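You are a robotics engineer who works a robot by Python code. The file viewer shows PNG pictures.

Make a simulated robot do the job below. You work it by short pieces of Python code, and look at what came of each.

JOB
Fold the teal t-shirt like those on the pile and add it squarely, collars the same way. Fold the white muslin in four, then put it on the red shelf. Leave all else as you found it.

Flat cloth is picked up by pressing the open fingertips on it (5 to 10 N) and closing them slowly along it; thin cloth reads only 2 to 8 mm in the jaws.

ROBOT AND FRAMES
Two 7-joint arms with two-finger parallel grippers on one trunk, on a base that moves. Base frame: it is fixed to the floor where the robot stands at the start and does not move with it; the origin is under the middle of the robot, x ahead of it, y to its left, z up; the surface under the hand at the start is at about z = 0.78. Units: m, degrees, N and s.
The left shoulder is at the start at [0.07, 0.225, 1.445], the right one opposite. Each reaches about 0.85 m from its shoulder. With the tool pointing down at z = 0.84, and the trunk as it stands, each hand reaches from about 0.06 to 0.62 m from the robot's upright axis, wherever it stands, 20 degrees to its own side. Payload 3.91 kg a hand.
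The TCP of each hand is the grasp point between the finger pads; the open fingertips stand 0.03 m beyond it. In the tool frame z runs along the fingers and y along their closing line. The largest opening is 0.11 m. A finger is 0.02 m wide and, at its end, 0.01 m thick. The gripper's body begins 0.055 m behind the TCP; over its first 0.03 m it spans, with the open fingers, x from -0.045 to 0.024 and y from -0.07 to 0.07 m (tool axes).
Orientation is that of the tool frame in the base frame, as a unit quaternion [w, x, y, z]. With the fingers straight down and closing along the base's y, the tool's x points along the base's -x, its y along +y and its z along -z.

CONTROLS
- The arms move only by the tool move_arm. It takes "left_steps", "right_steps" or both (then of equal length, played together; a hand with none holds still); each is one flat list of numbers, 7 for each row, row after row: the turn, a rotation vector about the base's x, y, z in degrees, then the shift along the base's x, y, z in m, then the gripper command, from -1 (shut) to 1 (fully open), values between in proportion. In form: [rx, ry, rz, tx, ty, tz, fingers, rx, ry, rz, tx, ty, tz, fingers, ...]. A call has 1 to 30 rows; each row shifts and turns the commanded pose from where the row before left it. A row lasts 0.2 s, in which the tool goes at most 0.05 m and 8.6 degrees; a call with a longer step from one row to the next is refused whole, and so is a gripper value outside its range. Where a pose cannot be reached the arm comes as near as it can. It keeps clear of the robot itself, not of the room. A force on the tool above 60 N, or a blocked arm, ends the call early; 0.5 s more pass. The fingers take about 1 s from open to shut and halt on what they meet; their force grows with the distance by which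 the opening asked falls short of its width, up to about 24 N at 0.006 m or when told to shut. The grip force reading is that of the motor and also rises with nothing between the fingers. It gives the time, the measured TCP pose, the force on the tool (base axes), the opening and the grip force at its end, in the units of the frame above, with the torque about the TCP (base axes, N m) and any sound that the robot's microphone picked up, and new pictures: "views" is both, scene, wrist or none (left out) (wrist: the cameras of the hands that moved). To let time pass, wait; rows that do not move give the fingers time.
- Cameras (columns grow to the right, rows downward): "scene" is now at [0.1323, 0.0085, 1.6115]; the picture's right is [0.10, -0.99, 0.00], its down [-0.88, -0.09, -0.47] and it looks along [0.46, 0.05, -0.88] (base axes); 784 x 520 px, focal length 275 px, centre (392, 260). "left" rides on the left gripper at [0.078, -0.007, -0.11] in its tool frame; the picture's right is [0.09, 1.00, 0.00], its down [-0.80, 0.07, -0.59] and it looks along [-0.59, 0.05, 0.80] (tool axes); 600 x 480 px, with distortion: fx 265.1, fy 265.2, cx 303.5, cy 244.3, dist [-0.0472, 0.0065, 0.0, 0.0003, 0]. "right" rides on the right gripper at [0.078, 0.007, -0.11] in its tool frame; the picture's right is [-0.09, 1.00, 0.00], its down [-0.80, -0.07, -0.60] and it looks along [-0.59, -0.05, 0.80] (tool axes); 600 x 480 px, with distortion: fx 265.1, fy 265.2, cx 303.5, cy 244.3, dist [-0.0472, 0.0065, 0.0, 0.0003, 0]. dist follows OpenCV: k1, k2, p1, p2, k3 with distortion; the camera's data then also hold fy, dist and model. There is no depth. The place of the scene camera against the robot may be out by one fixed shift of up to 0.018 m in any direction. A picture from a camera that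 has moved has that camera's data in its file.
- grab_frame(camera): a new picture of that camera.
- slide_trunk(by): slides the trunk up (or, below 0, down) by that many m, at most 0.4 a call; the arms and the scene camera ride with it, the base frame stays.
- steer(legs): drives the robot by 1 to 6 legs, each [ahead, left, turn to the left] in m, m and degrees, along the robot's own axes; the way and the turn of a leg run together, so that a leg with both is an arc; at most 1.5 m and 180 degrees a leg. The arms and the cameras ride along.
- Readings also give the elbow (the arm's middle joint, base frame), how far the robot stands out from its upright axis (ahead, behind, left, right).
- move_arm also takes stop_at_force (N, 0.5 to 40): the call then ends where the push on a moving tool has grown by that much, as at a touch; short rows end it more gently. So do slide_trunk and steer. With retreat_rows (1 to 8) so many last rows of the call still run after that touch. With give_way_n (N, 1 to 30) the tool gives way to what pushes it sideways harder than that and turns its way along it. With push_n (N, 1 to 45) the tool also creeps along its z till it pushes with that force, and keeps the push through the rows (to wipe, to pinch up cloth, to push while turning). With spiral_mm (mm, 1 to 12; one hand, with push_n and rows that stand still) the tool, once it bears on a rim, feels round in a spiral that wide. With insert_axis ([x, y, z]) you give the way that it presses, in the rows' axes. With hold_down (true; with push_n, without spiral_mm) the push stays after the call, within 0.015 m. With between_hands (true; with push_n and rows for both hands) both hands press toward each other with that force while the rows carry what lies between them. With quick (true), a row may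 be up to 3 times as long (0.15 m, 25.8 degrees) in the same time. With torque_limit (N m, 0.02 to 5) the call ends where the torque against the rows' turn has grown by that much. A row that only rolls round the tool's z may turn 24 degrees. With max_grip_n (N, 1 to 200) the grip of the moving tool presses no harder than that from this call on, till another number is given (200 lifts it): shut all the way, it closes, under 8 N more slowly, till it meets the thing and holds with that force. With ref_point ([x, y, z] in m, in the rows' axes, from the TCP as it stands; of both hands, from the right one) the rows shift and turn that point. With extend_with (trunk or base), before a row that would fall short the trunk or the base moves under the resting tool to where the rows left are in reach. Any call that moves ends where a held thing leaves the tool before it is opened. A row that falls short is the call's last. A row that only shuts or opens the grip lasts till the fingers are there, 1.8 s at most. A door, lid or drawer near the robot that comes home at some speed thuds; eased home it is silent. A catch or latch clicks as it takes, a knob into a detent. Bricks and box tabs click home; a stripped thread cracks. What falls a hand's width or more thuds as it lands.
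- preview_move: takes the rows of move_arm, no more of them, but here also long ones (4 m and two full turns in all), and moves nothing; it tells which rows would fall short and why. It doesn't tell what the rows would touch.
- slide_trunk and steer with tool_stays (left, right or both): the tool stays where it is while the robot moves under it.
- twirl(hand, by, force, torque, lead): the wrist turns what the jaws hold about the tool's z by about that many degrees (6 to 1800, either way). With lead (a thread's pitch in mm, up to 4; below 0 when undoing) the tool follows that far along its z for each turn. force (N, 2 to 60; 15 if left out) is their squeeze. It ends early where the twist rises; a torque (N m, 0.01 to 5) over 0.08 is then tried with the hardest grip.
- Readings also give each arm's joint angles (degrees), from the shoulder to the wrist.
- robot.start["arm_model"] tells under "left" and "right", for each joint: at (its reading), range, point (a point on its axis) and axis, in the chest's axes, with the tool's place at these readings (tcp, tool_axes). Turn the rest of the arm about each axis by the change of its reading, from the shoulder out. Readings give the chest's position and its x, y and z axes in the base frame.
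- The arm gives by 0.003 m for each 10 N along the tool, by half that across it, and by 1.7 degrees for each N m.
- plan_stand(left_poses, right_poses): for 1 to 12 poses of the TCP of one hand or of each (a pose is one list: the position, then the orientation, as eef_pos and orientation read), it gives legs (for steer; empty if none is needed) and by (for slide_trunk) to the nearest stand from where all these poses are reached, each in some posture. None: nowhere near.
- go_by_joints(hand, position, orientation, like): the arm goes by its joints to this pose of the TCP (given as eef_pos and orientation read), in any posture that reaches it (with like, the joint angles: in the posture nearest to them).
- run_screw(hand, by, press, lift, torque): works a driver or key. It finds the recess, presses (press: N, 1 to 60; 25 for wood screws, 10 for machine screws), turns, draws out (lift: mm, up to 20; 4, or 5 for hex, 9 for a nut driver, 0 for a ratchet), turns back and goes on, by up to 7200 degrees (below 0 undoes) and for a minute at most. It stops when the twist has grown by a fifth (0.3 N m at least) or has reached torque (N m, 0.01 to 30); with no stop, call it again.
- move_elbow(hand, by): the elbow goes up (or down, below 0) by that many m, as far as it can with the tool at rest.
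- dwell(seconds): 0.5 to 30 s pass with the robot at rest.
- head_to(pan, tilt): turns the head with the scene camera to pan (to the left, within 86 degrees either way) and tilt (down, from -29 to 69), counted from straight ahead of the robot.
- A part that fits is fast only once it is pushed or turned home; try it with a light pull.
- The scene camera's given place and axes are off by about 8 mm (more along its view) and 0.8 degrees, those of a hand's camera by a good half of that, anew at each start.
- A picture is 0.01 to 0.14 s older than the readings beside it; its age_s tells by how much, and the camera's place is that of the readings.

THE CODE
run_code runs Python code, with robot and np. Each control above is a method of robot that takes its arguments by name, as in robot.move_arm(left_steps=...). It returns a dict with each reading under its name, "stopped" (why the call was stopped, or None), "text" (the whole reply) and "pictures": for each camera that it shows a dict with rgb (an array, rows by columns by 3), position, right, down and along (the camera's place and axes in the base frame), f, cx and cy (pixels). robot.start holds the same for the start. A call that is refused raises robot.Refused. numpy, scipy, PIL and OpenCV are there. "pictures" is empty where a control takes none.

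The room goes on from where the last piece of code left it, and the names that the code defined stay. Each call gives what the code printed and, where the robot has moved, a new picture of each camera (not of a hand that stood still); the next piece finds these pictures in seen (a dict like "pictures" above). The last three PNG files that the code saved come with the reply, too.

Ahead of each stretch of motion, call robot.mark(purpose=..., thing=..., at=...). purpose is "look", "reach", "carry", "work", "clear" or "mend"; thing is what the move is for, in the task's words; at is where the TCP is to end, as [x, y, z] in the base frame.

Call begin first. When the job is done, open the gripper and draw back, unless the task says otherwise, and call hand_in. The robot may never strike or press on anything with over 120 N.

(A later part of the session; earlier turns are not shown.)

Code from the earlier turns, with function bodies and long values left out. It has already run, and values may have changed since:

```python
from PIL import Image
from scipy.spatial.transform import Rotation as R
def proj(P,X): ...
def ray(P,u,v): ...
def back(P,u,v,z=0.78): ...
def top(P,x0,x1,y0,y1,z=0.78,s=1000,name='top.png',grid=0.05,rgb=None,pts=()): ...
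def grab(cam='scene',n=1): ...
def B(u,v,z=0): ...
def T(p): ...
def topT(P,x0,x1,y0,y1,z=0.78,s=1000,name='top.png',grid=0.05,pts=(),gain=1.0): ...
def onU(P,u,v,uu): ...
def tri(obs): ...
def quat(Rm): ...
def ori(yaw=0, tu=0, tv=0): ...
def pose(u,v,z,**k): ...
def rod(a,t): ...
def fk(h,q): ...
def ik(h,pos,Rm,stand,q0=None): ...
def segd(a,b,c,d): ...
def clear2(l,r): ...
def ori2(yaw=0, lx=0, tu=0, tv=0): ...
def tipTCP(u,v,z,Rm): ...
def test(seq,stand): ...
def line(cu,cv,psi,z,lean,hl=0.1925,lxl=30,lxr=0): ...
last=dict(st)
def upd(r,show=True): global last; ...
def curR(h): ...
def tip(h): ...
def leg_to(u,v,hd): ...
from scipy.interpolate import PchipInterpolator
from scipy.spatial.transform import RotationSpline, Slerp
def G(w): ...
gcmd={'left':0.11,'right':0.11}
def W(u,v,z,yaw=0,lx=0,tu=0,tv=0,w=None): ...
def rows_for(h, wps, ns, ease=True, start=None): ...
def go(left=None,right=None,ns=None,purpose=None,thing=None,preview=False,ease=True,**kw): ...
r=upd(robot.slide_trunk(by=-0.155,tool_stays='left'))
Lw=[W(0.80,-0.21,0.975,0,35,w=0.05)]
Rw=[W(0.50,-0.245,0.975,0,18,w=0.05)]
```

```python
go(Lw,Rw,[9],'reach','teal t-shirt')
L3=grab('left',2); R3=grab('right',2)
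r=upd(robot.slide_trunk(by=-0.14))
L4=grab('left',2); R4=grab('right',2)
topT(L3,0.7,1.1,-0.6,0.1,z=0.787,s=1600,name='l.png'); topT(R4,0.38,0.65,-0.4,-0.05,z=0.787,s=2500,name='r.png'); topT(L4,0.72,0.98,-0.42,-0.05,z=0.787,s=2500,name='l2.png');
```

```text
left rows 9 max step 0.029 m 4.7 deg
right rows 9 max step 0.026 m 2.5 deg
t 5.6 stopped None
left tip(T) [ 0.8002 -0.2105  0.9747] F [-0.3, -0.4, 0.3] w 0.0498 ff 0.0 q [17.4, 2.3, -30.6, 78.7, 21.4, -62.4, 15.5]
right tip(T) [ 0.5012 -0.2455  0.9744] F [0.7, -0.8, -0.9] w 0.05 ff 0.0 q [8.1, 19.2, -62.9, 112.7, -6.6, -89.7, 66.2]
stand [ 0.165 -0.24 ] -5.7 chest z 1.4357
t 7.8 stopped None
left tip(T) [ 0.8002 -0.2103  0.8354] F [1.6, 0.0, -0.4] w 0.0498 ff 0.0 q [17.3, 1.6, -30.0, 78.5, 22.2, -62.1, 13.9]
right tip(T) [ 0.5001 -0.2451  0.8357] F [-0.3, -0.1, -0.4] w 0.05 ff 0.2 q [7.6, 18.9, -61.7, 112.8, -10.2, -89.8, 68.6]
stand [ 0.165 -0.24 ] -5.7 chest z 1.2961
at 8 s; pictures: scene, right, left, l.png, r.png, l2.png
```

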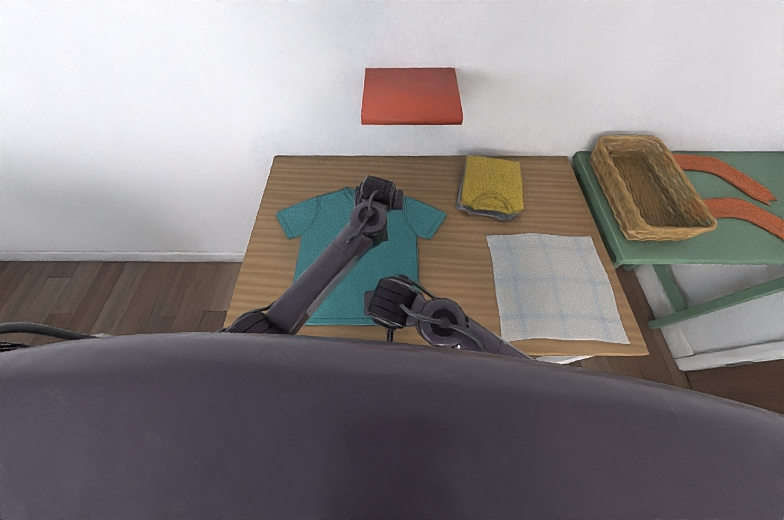

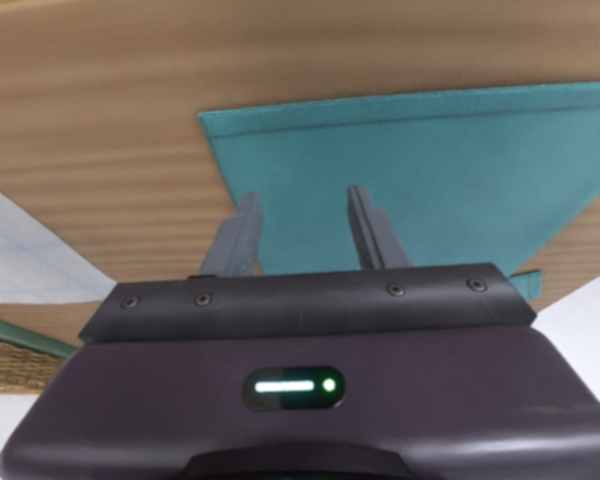

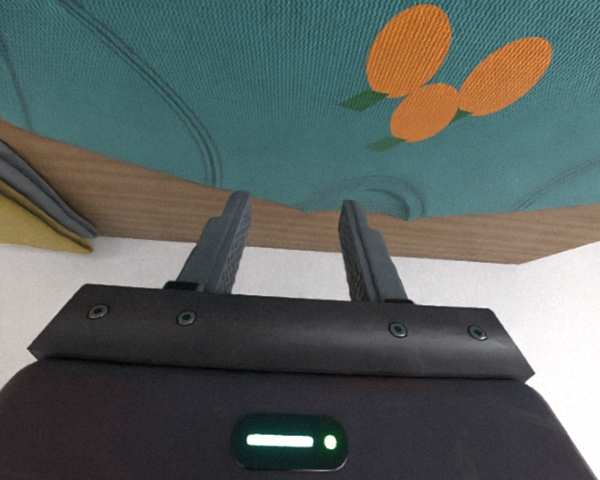

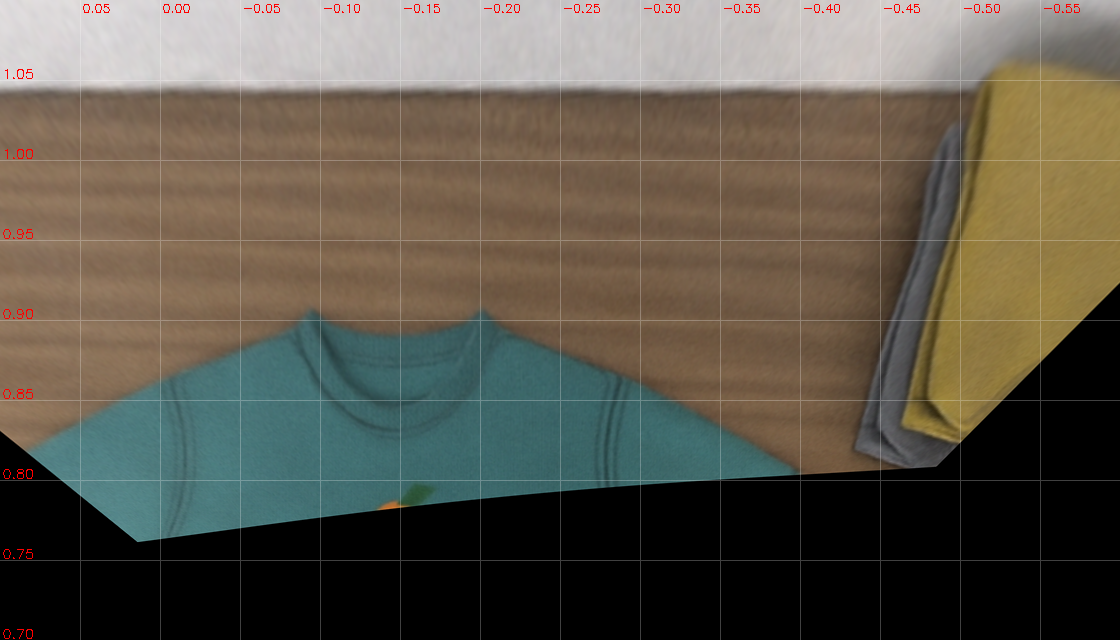

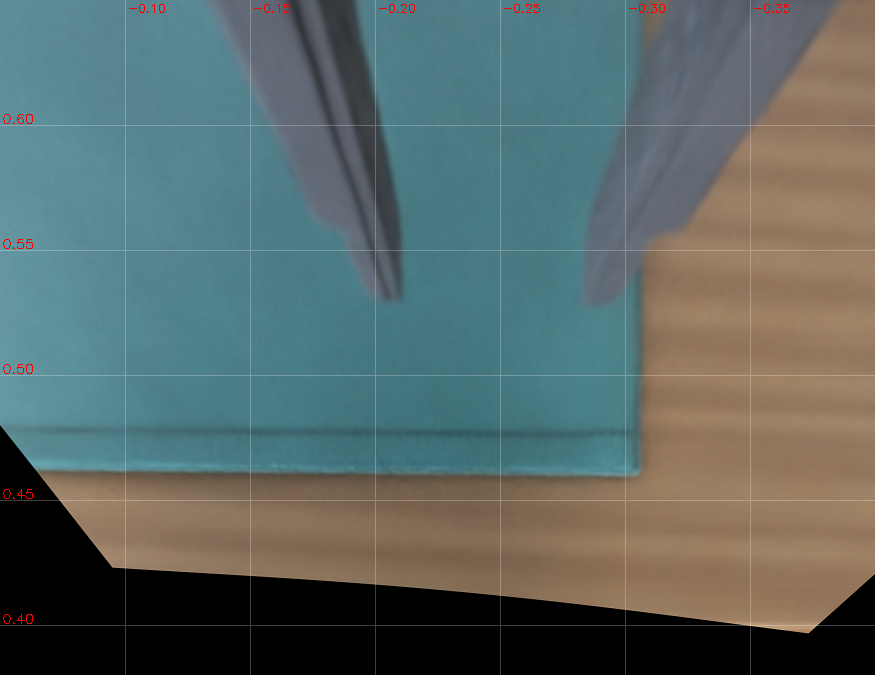

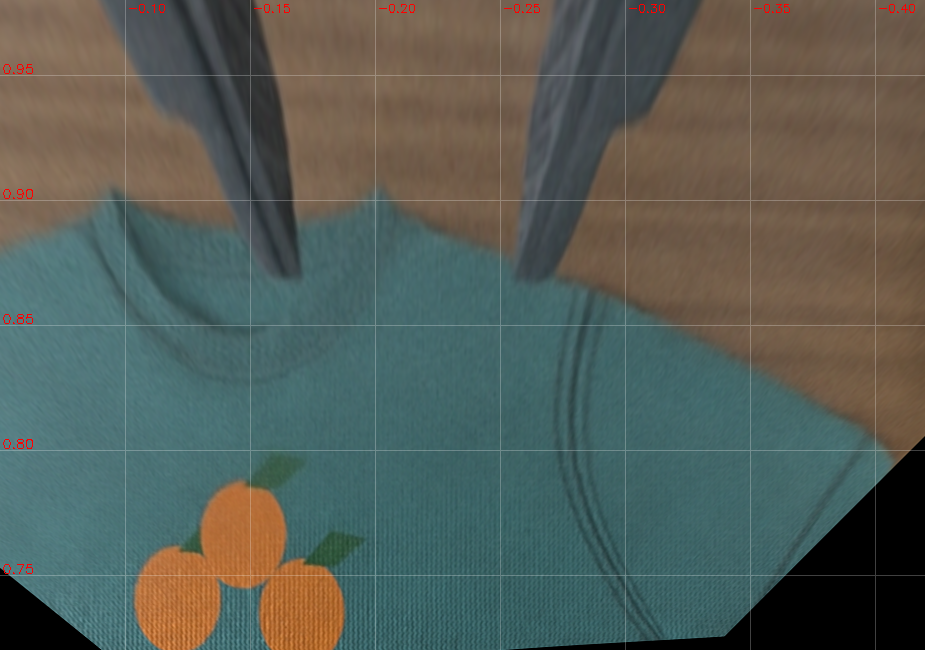

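```python
def zoom(P,box,k,name,gam=1.0):
    a=(255*(P['rgb']/255.)**gam).astype(np.uint8)
    Image.fromarray(a).crop(box).resize((int((box[2]-box[0])*k),int((box[3]-box[1])*k)),Image.BICUBIC).save(name)
L4=grab('left',8); S2=grab('scene',8)
zoom(L3,(0,0,600,260),2.5,'a.png',0.7); zoom(L4,(0,110,150,280),6,'b.png',0.6)
topT(S2,0.74,1.1,-0.72,-0.38,z=0.81,s=3000,name='pile.png');
```

```text
at 8 s; pictures: a.png, b.png, pile.png
```

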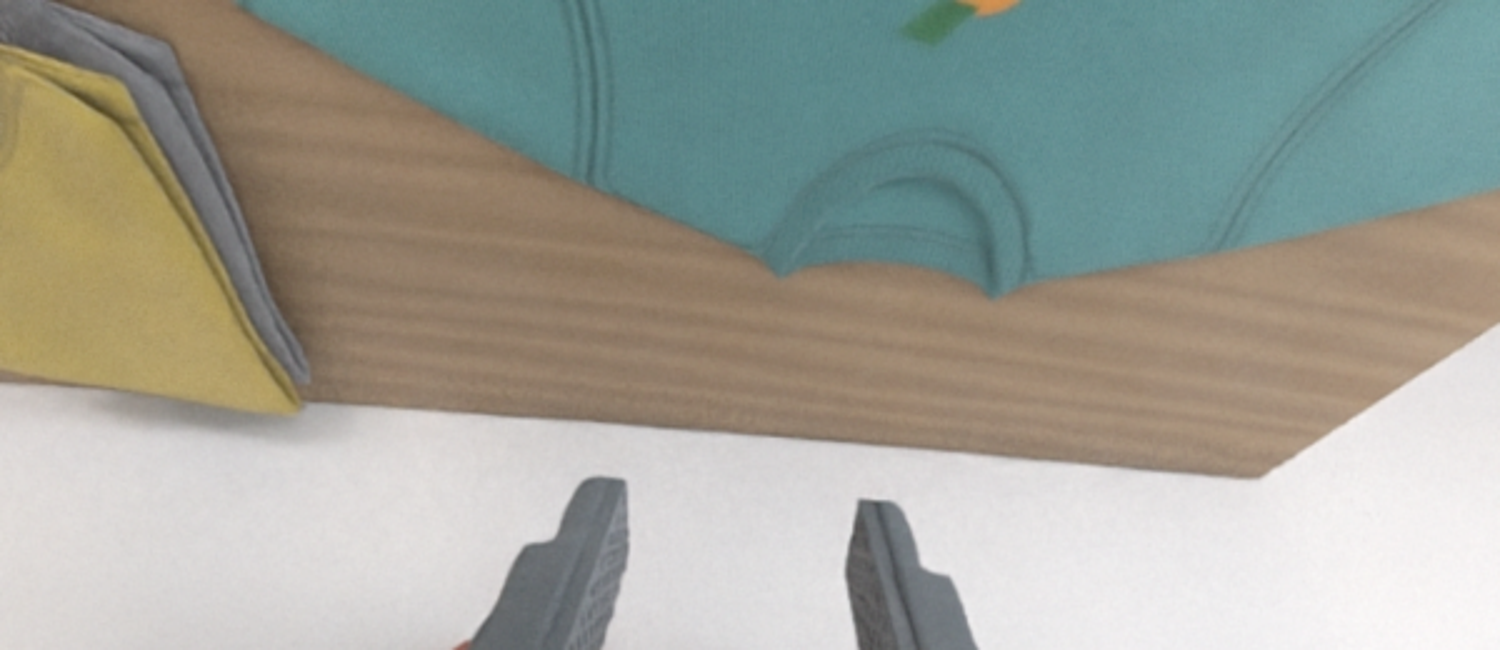

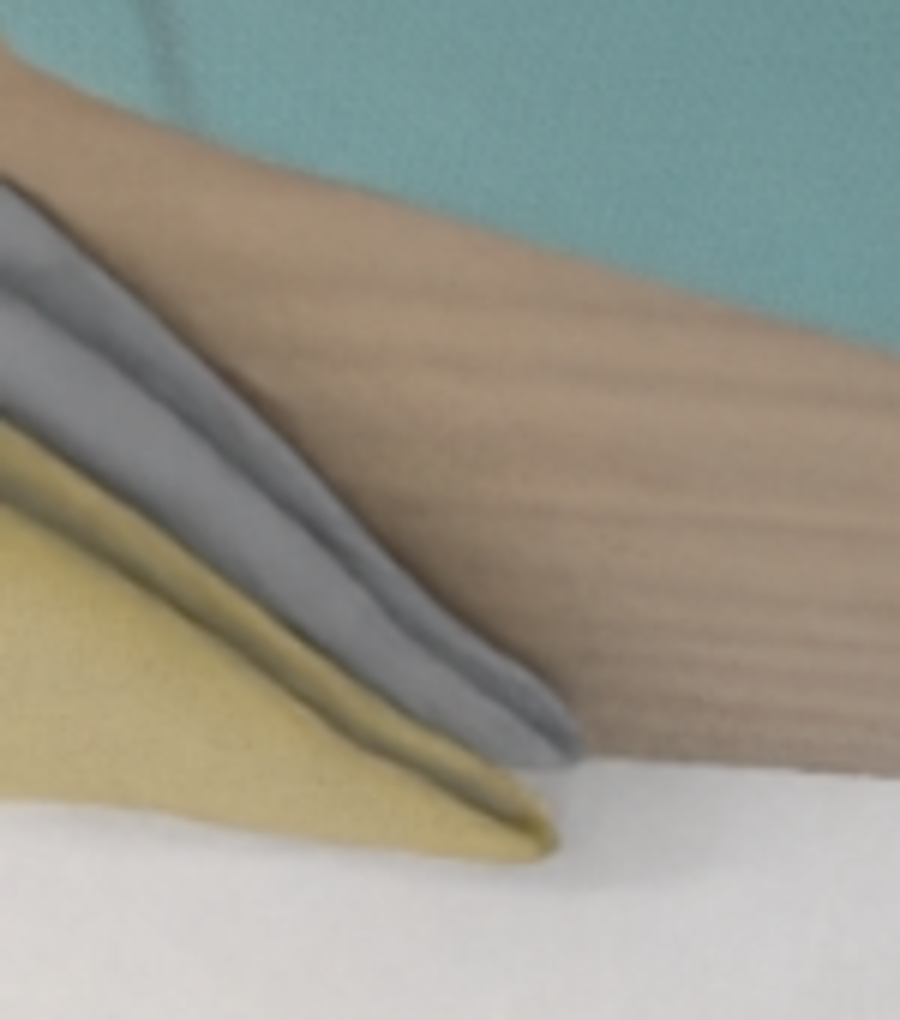

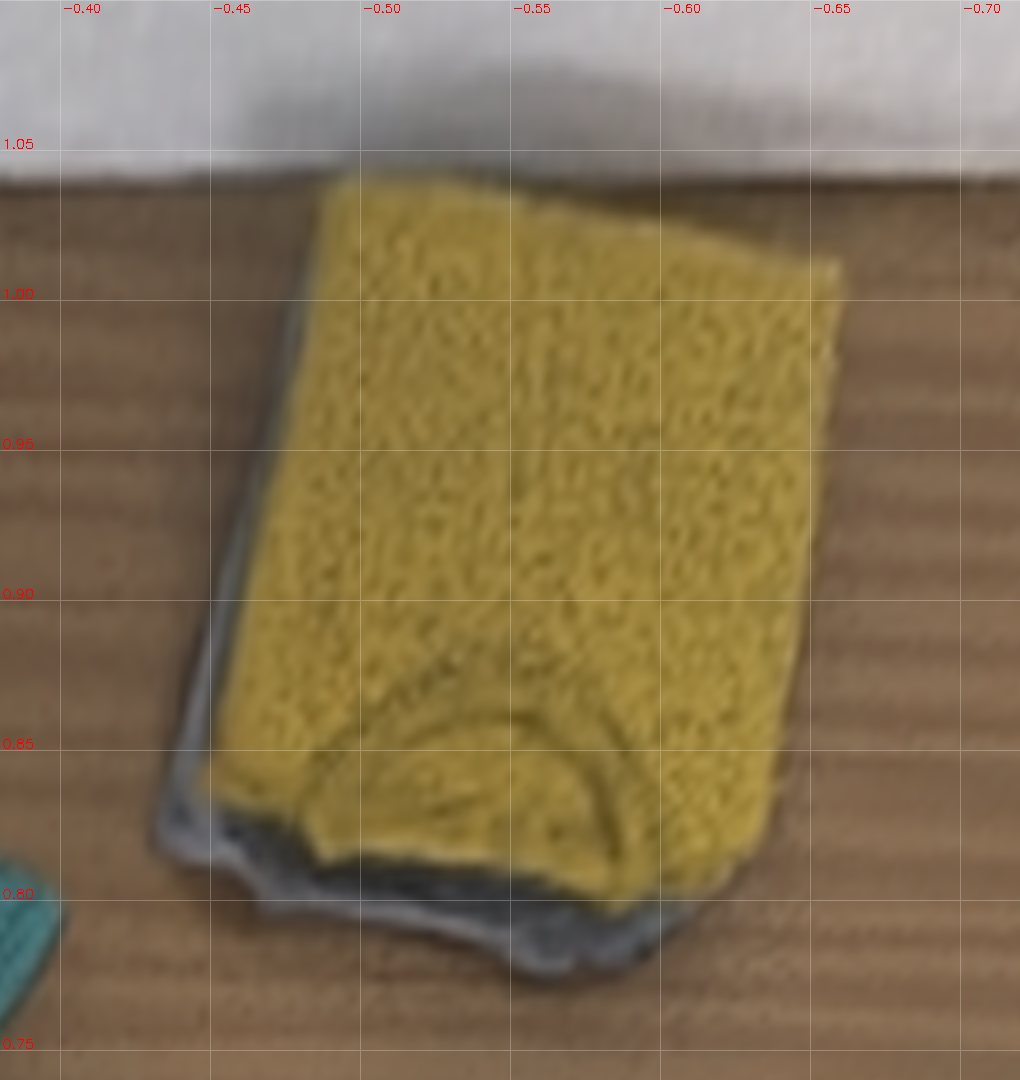

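```python
for h,P in (('left',L4),('right',R4)):
    Rm=curR(h); c=np.array(last[h+'_eef_pos'])
    print(h,[proj(P,c+Rm@np.array([x,y,0.03])).round(1) for y in (-0.025,0.025) for x in (0.01,-0.01)])
Lw=[W(0.858,-0.234,0.803,0,35)]; Rw=[W(0.487,-0.231,0.80,0,18)]
r=go(Lw,Rw,[5],preview=True)
if 'every row' in r['text']:
    go(Lw,Rw,[5],'reach','teal t-shirt')
    zoom(grab('left',2),(150,100,450,300),3,'a.png',0.7); zoom(grab('right',2),(150,100,450,300),3,'b.png',0.7)
```

```text
left [array([260.6, 192.8]), array([260.8, 222.2]), array([346.2, 199.6]), array([340.5, 228.1])]
right [array([258.8, 196.6]), array([264.6, 225.3]), array([344.3, 189.7]), array([344.3, 219.4])]
left rows 5 max step 0.018 m 0.0 deg
right rows 5 max step 0.010 m 0.1 deg
every row is in reach
left rows 5 max step 0.018 m 0.0 deg
right rows 5 max step 0.010 m 0.1 deg
t 10.1 stopped None
left tip(T) [ 0.8568 -0.2336  0.8025] F [2.0, 0.4, 0.1] w 0.0498 ff 0.1 q [29.0, -5.6, -26.5, 54.5, 17.2, -51.8, 16.9]
right tip(T) [ 0.4867 -0.2306  0.7998] F [0.0, 1.6, -0.5] w 0.05 ff 0.0 q [11.2, 19.3, -69.5, 107.3, -7.9, -85.3, 73.1]
stand [ 0.165 -0.24 ] -5.7 chest z 1.296
at 10 s; pictures: scene, right, left, a.png, b.png
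```

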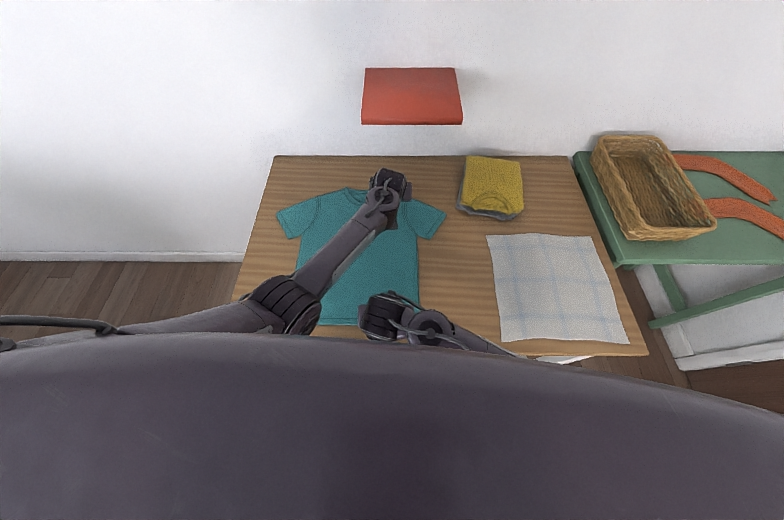

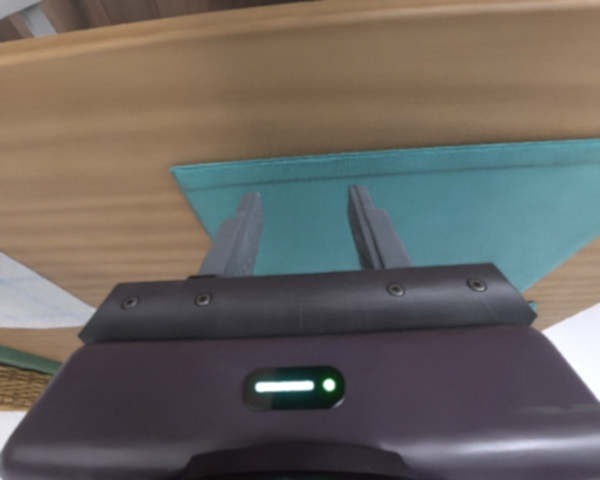

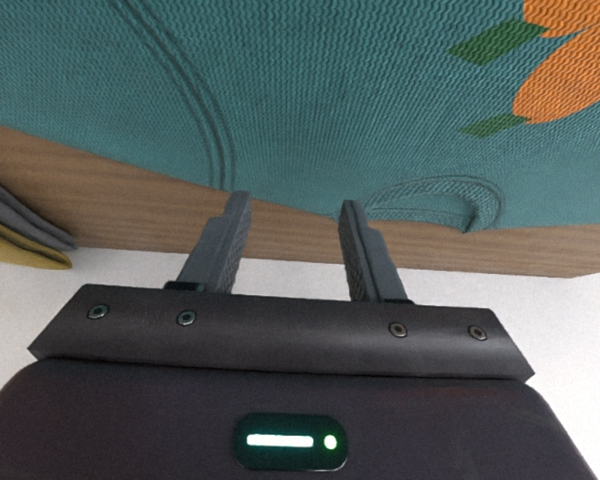

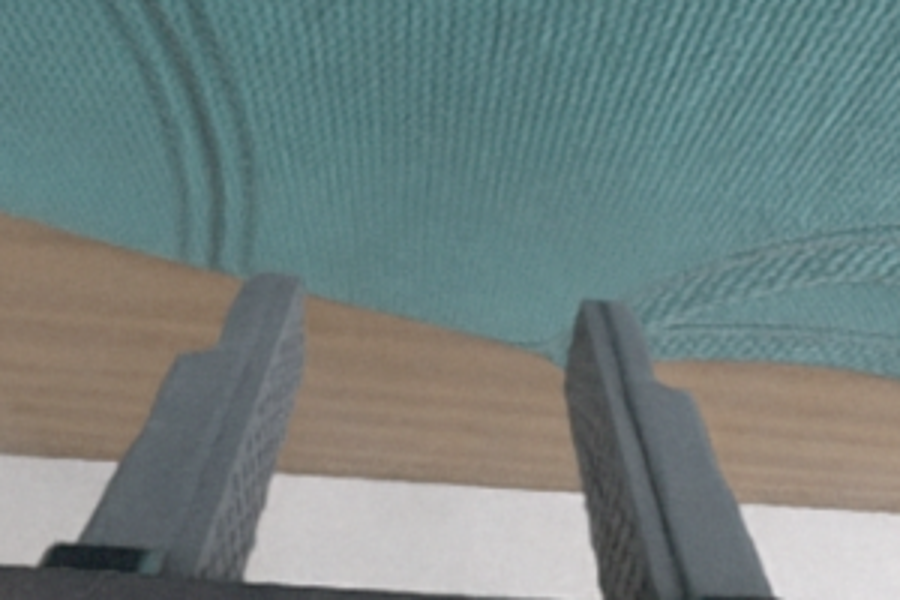

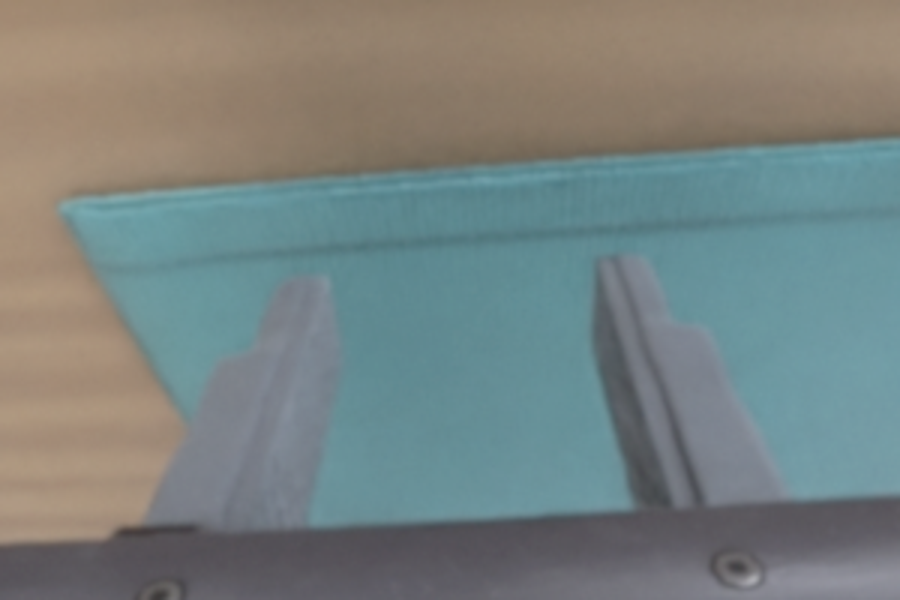

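```python
def still(n,w): return [x for i in range(n) for x in (0,0,0,0,0,0,G(w))]
robot.mark(purpose='reach',thing='teal t-shirt',at=list(B(0.484,-0.231,0.81)))
d=B(0,0.001,-0.008)
try:
    r=upd(robot.move_arm(left_steps=[0,0,0,*map(float,d),G(0.05)]+still(3,0.05),right_steps=[0,0,0,0,0,-0.008,G(0.05)]+still(3,0.05),push_n=7,insert_axis=[0,0,-1])); print(r['text'])
except robot.Refused as e: print('refused',e)
```

```text
t 11.2 stopped None
left tip(T) [ 0.857  -0.2331  0.789 ] F [3.1, 0.3, 2.5] w 0.0498 ff 0.0 q [29.6, -6.1, -26.1, 51.1, 16.6, -49.2, 17.5]
right tip(T) [ 0.4868 -0.231   0.7851] F [0.1, -0.7, 9.9] w 0.0498 ff 0.0 q [12.1, 19.5, -71.2, 105.0, -7.1, -82.8, 73.9]
stand [ 0.165 -0.24 ] -5.7 chest z 1.2963
t: 11.2
left_eef_pos: [0.8673, 0.0864, 0.8136]
left_orientation: [0.295, -0.174, 0.938, 0.056]
left_force: [3.1, 0.3, 2.5]
left_mean force: [2.02, -0.16, 2.35]
left_torque: [0.01, 0.47, 0.41]
left_grip_width: 0.0498
left_finger_force: 0.0
left_joint angles: [29.6, -6.1, -26.1, 51.1, 16.6, -49.2, 17.5]
left_elbow: [0.415, 0.075, 1.047]
right_eef_pos: [0.5287, -0.0427, 0.8136]
right_orientation: [0.155, -0.183, 0.97, 0.029]
right_force: [0.1, -0.7, 9.9]
right_mean force: [0.09, 0.66, 3.18]
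right_torque: [-0.12, -0.39, -0.12]
right_grip_width: 0.0498
right_finger_force: 0.0
right_joint angles: [12.1, 19.5, -71.2, 105.0, -7.1, -82.8, 73.9]
right_elbow: [0.456, -0.424, 1.015]
left joints allow a turn about the tool's z of: [340.0, -20.0]
right joints allow a turn about the tool's z of: [200.0, -360.0]
trunk travel left (down, up): [-0.791, 0.149]
robot x, y, heading: [0.2409, -0.1635, 15.5]
stands out: [0.7, 0.26, 0.28, 0.37]
chest position: [0.2442, -0.1648, 1.2963]
chest axes: [[0.9625, 0.2714, -0.0026], [-0.2714, 0.9625, 0.0005], [0.0026, 0.0002, 1.0]]
head pan, tilt: [5.8, 62.0]
at 11 s; pictures: scene, right, left
```

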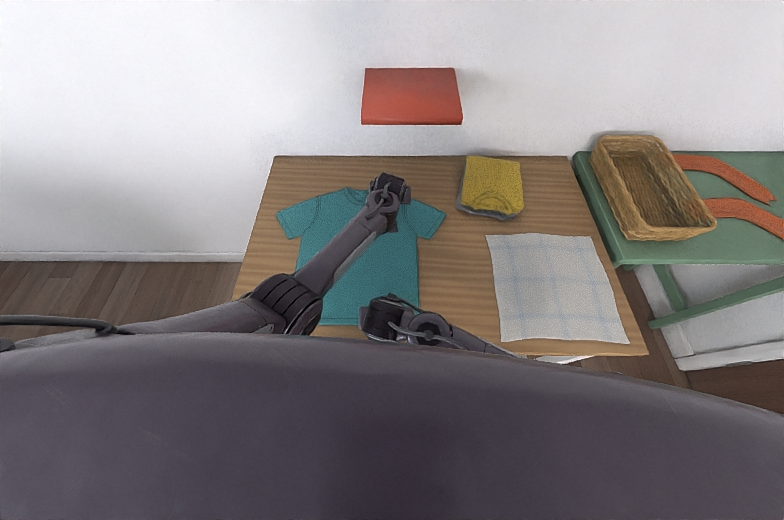

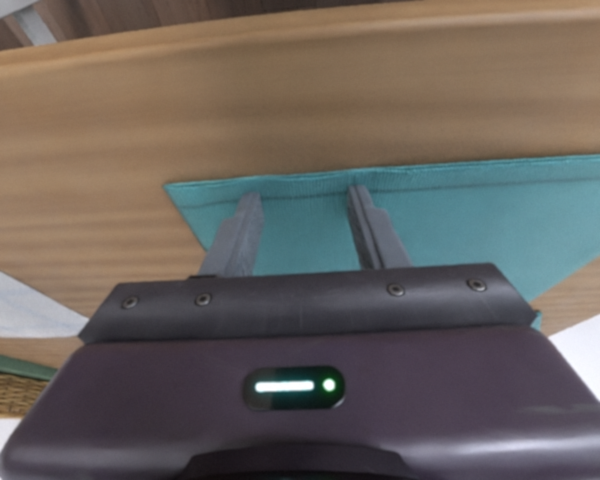

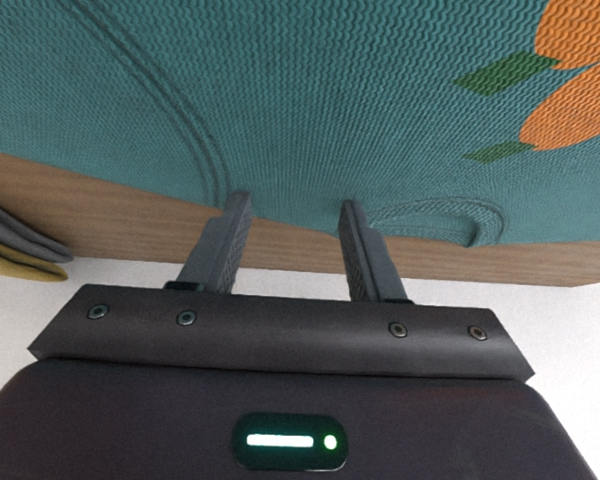

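```python
def pair(cu,cv,psi,z,lean,hl=0.185,lxl=35,lxr=18,w=None):
    c,s=np.cos(np.radians(psi)),np.sin(np.radians(psi))
    return W(cu+hl*c,cv+hl*s,z+0.003,psi,lxl,0,-lean,w),W(cu-hl*c,cv-hl*s,z,psi,lxr,0,-lean,w)
def unzip(ps): return [p[0] for p in ps],[p[1] for p in ps]
lift=[pair(0.655,-0.222,3,0.87,0),pair(0.665,-0.20,20,0.96,5),pair(0.70,-0.18,42,1.04,15),pair(0.76,-0.16,66,1.10,30),pair(0.825,-0.15,90,1.135,42)]
lay=[pair(0.74,-0.15,90,1.05,38),pair(0.62,-0.15,90,0.93,32),pair(0.49,-0.15,90,0.80,25)]
go(*unzip(lift),[5,6,6,6,6],preview=True);
go(*unzip(lift+lay),[2,3,4,4,4,3,4,4],preview=True);
```

```text
left rows 29 max step 0.021 m 4.9 deg
right rows 29 max step 0.025 m 4.9 deg
right hand would fall short: row 13, 14, 15, 16, 17, 18, 19, 20, 21, 22, 23, 24, 25, 26, 27, 28, 29 (row 13: the arm would meet the robot's body; short by 0.018 m and 4.0 degrees; another posture of the arm reaches the last pose; with extend_with the robot looks for a place from which the rows are in reach)
left rows 28 max step 0.052 m 7.4 deg
right rows 28 max step 0.053 m 7.4 deg
right hand would fall short: row 7, 8, 9, 10, 11, 12, 13, 14, 15, 16, 17, 18, 19, 20, 21, 22, 23, 24, 25 (row 7: the arm would meet the robot's body; short by 0.03 m and 6.0 degrees; another posture of the arm reaches the last pose; with extend_with the robot looks for a place from which the rows are in reach)
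at 11 s; pictures: scene
```

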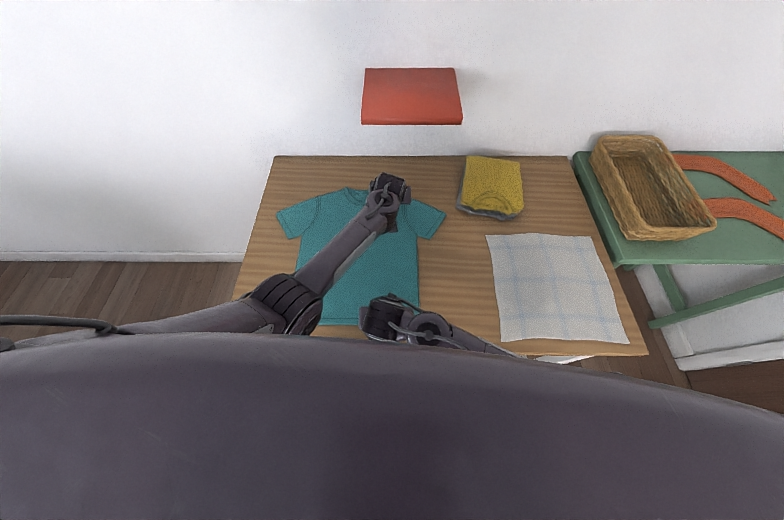

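```python
def pv(ps,ns,**k):
    l,r_=unzip(ps); a={}
    for h,w in (('left',l),('right',r_)): a[h+'_steps']=[float(x) for x in rows_for(h,w,ns,**k)[0].ravel()]
    t=robot.preview_move(**a)['text']; print(t[:700]); return 'every row' in t
for lxr in (18,8):
  for tl in (42,30):
    lift=[pair(0.665,-0.21,8,0.87,0,lxr=(18+lxr)/2),pair(0.69,-0.168,30,0.94,0,lxr=lxr),pair(0.74,-0.15,50,1.01,10,lxr=lxr),pair(0.79,-0.148,72,1.085,tl-15,lxr=lxr),pair(0.825,-0.15,90,1.135,tl,lxr=lxr)]
    print(lxr,tl); pv(lift,[5,6,6,6,6])
```

```text
18 42
right hand would fall short: row 11, 12, 13, 14, 15, 16, 17, 18, 19, 20, 21, 22, 23, 24, 25, 26, 27, 28 (row 11: the arm would meet the robot's body; short by 0.01 m and 2.0 degrees; another posture of the arm reaches the last pose; with extend_with the robot looks for a place from which the rows are in reach)
18 30
right hand would fall short: row 11, 12, 13, 14, 15, 16, 17, 18, 19, 20, 21, 22, 23, 24, 25, 26, 27, 28, 29 (row 11: the arm would meet the robot's body; short by 0.01 m and 2.0 degrees; another posture of the arm reaches the last pose; with extend_with the robot looks for a place from which the rows are in reach)
8 42
right hand would fall short: row 10, 11, 12, 13, 14, 15, 16, 17, 18, 19, 20, 21, 22, 23, 24, 25, 26, 27 (row 10: the arm would meet the robot's body; short by 0.018 m and 4.0 degrees; another posture of the arm reaches the last pose; with extend_with the robot looks for a place from which the rows are in reach)
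8 30
right hand would fall short: row 10, 11, 12, 13, 14, 15, 16, 17, 18, 19, 20, 21, 22, 23, 24, 25, 26, 27, 28, 29 (row 10: the arm would meet the robot's body; short by 0.018 m and 4.0 degrees; another posture of the arm reaches the last pose; with extend_with the robot looks for a place from which the rows are in reach)
at 11 s; pictures: scene
```

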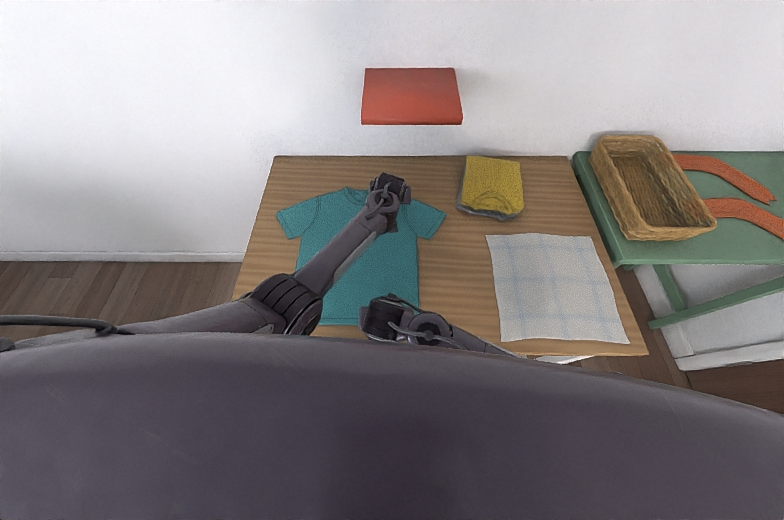

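```python
dz=0.148
for lxr,l1,l2 in ((18,0,10),(24,5,15),(18,10,20)):
    lift=[pair(0.645,-0.225,0,0.83,0),pair(0.685,-0.18,25,1.01-dz,l1,lxr=lxr),pair(0.735,-0.155,48,1.06-dz,l2,lxr=lxr),pair(0.79,-0.148,72,1.11-dz,l2+8,lxr=lxr),pair(0.825,-0.15,90,1.135-dz,35,lxr=lxr)]
    lay=[pair(0.74,-0.15,90,1.05-dz,33,lxr=lxr),pair(0.62,-0.15,90,0.93-dz,30,lxr=lxr),pair(0.49,-0.15,90,0.80-dz,28,lxr=lxr)]
    print(lxr,l1,l2); pv(lift+lay,[2,4,4,4,3,4,4,4])
print('no trunk')
lift=[pair(0.665,-0.21,8,0.87,5,lxr=22),pair(0.69,-0.168,30,0.93,15,lxr=28),pair(0.74,-0.15,50,1.0,25,lxr=28),pair(0.79,-0.148,72,1.085,38,lxr=22),pair(0.825,-0.15,90,1.135,45)]
pv(lift+[pair(0.74,-0.15,90,1.05,40),pair(0.62,-0.15,90,0.93,35),pair(0.49,-0.15,90,0.80,28)],[2,4,4,4,3,4,4,4])
```

```text
18 0 10
right hand would fall short: row 12, 13, 14, 15, 16, 17, 18, 19, 20, 21, 22, 23, 24, 25, 26, 27 (row 12: the arm would meet the robot's body; short by 0.024 m and 4.0 degrees; another posture of the arm reaches the last pose; with extend_with the robot looks for a place from which the rows are in reach)
24 5 15
every row is in reach
18 10 20
every row is in reach
no trunk
every row is in reach
at 11 s; pictures: scene
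```

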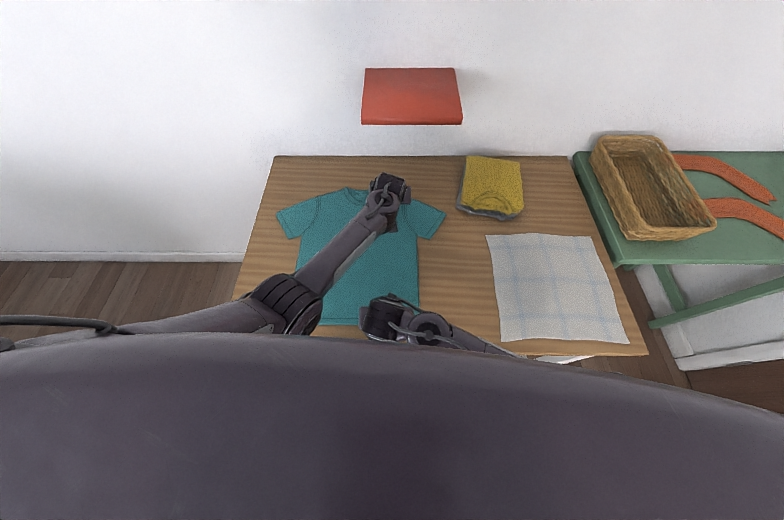

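```python
def closing(w0,n=8,pre=3,post=2):
    ws=[w0]*pre+list(np.linspace(w0,0,n+1)[1:])+[0]*post
    return [x for w in ws for x in (0,0,0,0,0,0,G(w))]
robot.mark(purpose='work',thing='teal t-shirt',at=last['right_eef_pos'])
r=upd(robot.move_arm(left_steps=closing(0.05),right_steps=closing(0.05),push_n=7,insert_axis=[0,0,-1])); gcmd.update(left=0,right=0)
zoom(grab('left',2),(100,50,500,300),3,'a.png',0.7); zoom(grab('right',2),(100,50,500,300),3,'b.png',0.7)
```

```text
t 21.6 stopped None
left tip(T) [ 0.858  -0.2337  0.7879] F [0.5, -0.5, 6.7] w 0.006 ff 4.0 q [29.5, -6.3, -25.8, 50.7, 16.4, -47.9, 17.7]
right tip(T) [ 0.4872 -0.2307  0.7853] F [-0.4, 2.0, 5.7] w 0.0035 ff 24.1 q [11.7, 19.3, -70.5, 104.9, -6.9, -82.9, 73.3]
stand [ 0.165 -0.24 ] -5.6 chest z 1.296
at 22 s; pictures: scene, right, left, a.png, b.png
```

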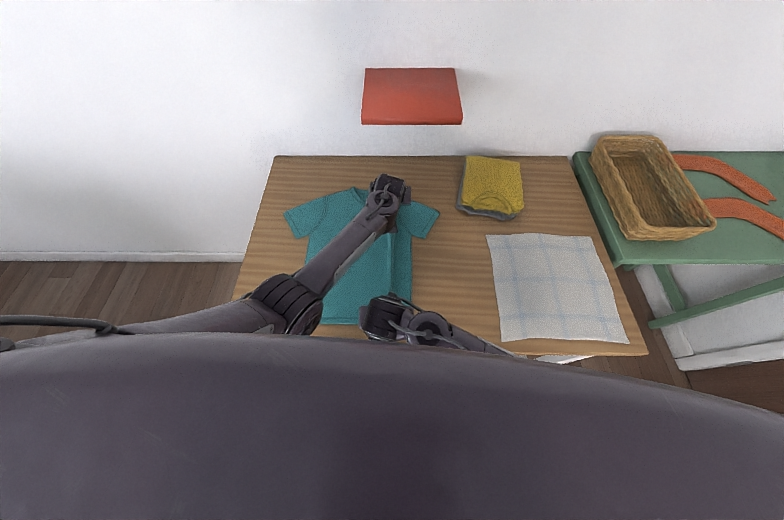

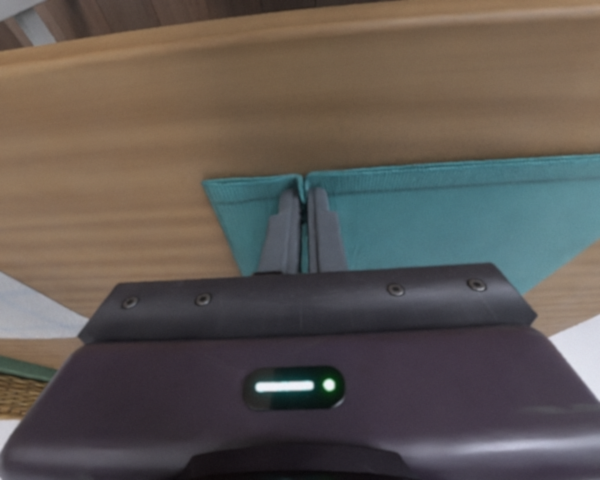

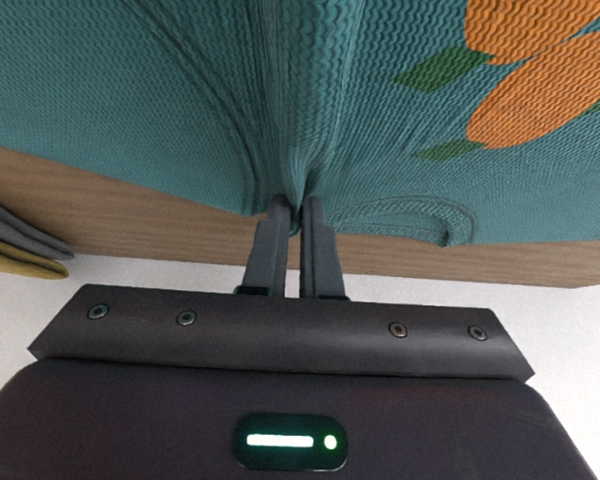

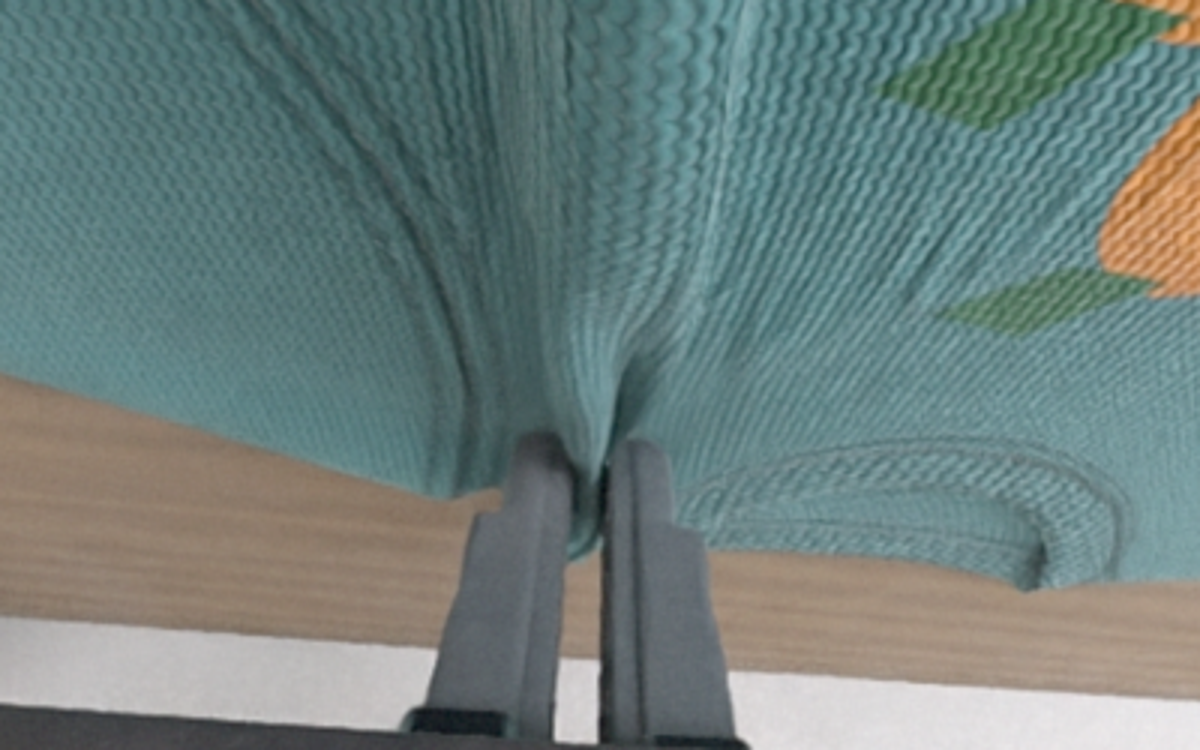

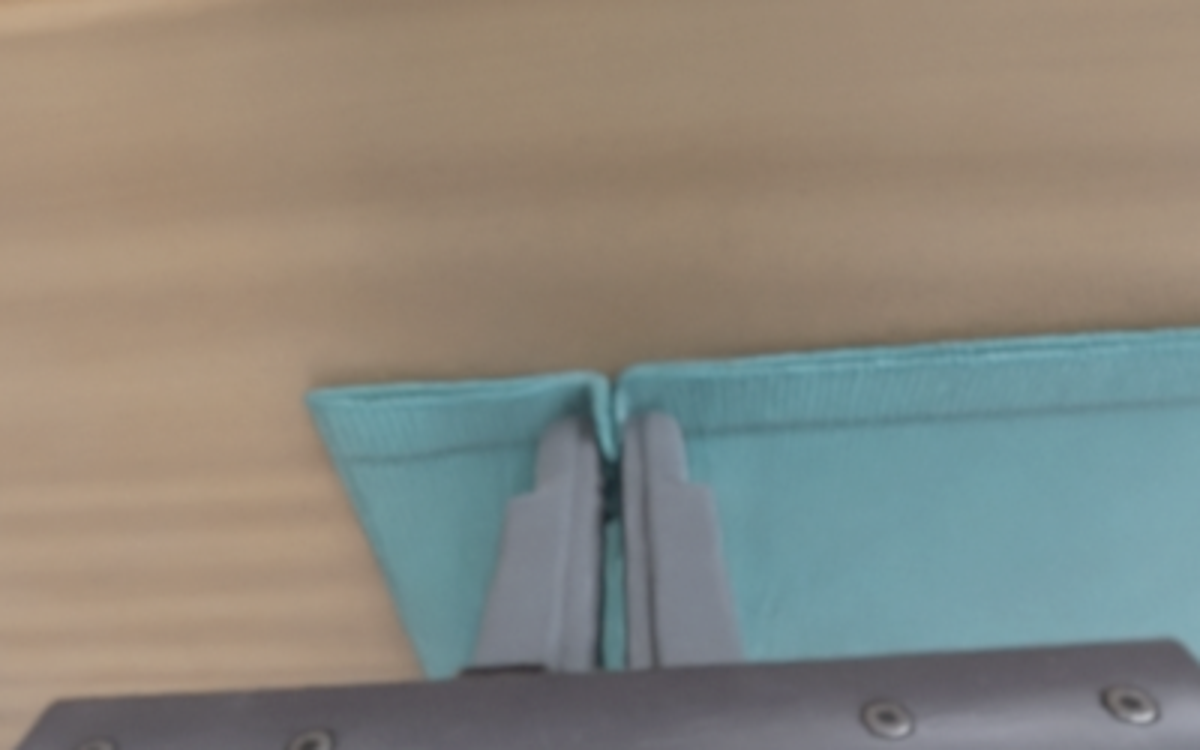

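```python
r=upd(robot.dwell(seconds=0.5))
if last['left_finger_force']>15:
    go(*unzip([pair(0.643,-0.228,0,0.835,0)]),[5],'work','teal t-shirt')
    if last['left_grip_width']>0.0015 and last['right_grip_width']>0.0015:
        robot.mark(purpose='work',thing='teal t-shirt',at=list(np.array(last['right_eef_pos'])+[0,0,0.145]))
        r=upd(robot.slide_trunk(by=0.145))
```

```text
t 22.2 stopped None
left tip(T) [ 0.858  -0.2337  0.7879] F [0.6, -0.3, 6.7] w 0.006 ff 4.5 q [29.5, -6.3, -25.8, 50.7, 16.4, -47.9, 17.6]
right tip(T) [ 0.4872 -0.2306  0.7853] F [-0.2, 1.9, 6.0] w 0.0035 ff 23.7 q [11.7, 19.3, -70.5, 104.9, -6.9, -82.9, 73.3]
stand [ 0.165 -0.24 ] -5.6 chest z 1.2961
at 22 s; pictures: scene
```

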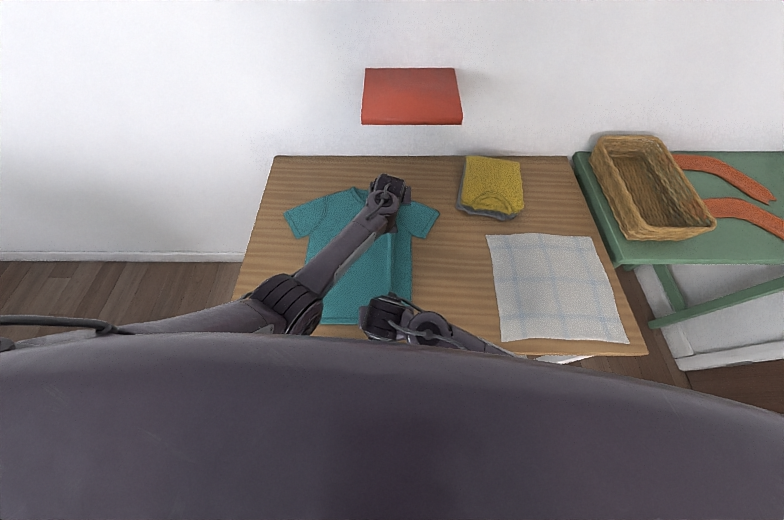

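```python
print(r['text'])
r=upd(robot.move_arm(left_steps=[0,0,0,0,0,0.001,-1]+still(2,0))); print(r['text'])
```

```text
t: 22.2
left_eef_pos: [0.8681, 0.0862, 0.8123]
left_orientation: [0.302, -0.175, 0.936, 0.054]
left_force: [0.6, -0.3, 6.7]
left_mean force: [0.6, -0.36, 6.76]
left_torque: [0.1, 0.09, 0.16]
left_grip_width: 0.006
left_finger_force: 4.5
left_joint angles: [29.5, -6.3, -25.8, 50.7, 16.4, -47.9, 17.6]
left_elbow: [0.414, 0.075, 1.046]
right_eef_pos: [0.529, -0.0422, 0.8138]
right_orientation: [0.154, -0.182, 0.971, 0.03]
right_force: [-0.2, 1.9, 6.0]
right_mean force: [-0.33, 1.81, 5.98]
right_torque: [-0.27, -0.33, -0.27]
right_grip_width: 0.0035
right_finger_force: 23.7
right_joint angles: [11.7, 19.3, -70.5, 104.9, -6.9, -82.9, 73.3]
right_elbow: [0.454, -0.423, 1.014]
trunk travel left (down, up): [-0.791, 0.149]
robot x, y, heading: [0.2409, -0.1635, 15.6]
stands out: [0.7, 0.26, 0.28, 0.37]
chest position: [0.2433, -0.1648, 1.2961]
chest axes: [[0.9624, 0.2715, -0.0019], [-0.2715, 0.9624, 0.0003], [0.0019, 0.0002, 1.0]]
head pan, tilt: [5.8, 62.0]
t 22.8 stopped None
left tip(T) [ 0.858  -0.2338  0.788 ] F [2.2, 0.0, 6.7] w 0.0057 ff 3.9 q [29.4, -6.3, -25.8, 50.8, 16.4, -48.0, 17.6]
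right tip(T) [ 0.4872 -0.2306  0.7853] F [-0.5, 1.8, 5.8] w 0.0035 ff 24.8 q [11.7, 19.3, -70.5, 104.9, -6.9, -82.9, 73.3]
stand [ 0.165 -0.24 ] -5.7 chest z 1.2961
t: 22.8
left_eef_pos: [0.8681, 0.0861, 0.8124]
left_orientation: [0.301, -0.175, 0.936, 0.054]
left_force: [2.2, 0.0, 6.7]
left_mean force: [1.95, -0.19, 6.88]
left_torque: [0.07, 0.33, 0.12]
left_grip_width: 0.0057
left_finger_force: 3.9
left_joint angles: [29.4, -6.3, -25.8, 50.8, 16.4, -48.0, 17.6]
left_elbow: [0.414, 0.075, 1.046]
right_eef_pos: [0.529, -0.0422, 0.8138]
right_orientation: [0.154, -0.182, 0.971, 0.03]
right_force: [-0.5, 1.8, 5.8]
right_mean force: [-0.4, 1.77, 5.8]
right_torque: [-0.27, -0.34, -0.26]
right_grip_width: 0.0035
right_finger_force: 24.8
right_joint angles: [11.7, 19.3, -70.5, 104.9, -6.9, -82.9, 73.3]
right_elbow: [0.454, -0.423, 1.014]
left joints allow a turn about the tool's z of: [330.0, -20.0]
trunk travel left (down, up): [-0.791, 0.149]
robot x, y, heading: [0.2409, -0.1635, 15.5]
stands out: [0.7, 0.26, 0.28, 0.37]
chest position: [0.2437, -0.1648, 1.2961]
chest axes: [[0.9625, 0.2714, -0.0022], [-0.2714, 0.9625, 0.0003], [0.0022, 0.0003, 1.0]]
head pan, tilt: [5.8, 62.0]
at 23 s; pictures: scene
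```

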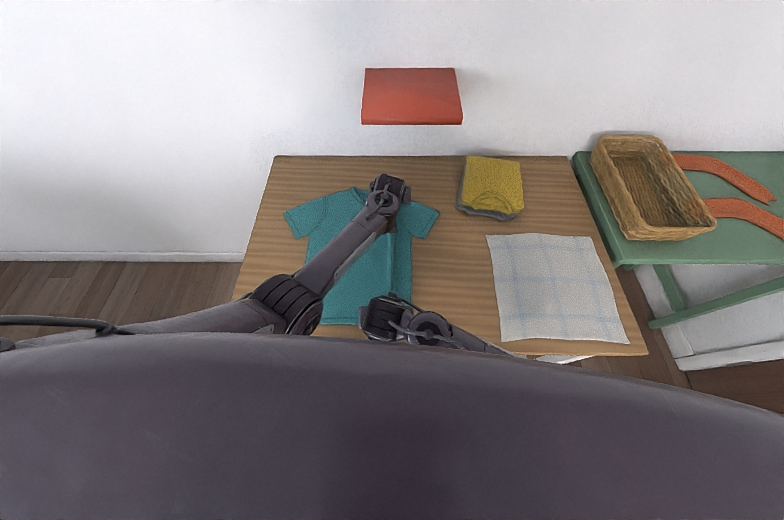

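```python
r=go(*unzip([pair(0.643,-0.228,0,0.835,0)]),[6],'work','teal t-shirt',max_grip_n=24)
```

```text
left rows 6 max step 0.012 m 0.1 deg
right rows 6 max step 0.012 m 0.0 deg
t 24.5 stopped None
left tip(T) [ 0.8274 -0.2266  0.8341] F [2.2, 0.6, -1.4] w 0.0055 ff 3.3 q [22.9, -2.1, -28.9, 69.7, 21.2, -60.2, 14.0]
right tip(T) [ 0.458  -0.2283  0.8326] F [0.9, 0.5, -1.0] w 0.0035 ff 23.8 q [11.0, 20.6, -72.5, 114.7, -6.2, -91.7, 74.5]
stand [ 0.165 -0.24 ] -5.7 chest z 1.296
at 24 s; pictures: scene, right, left
```

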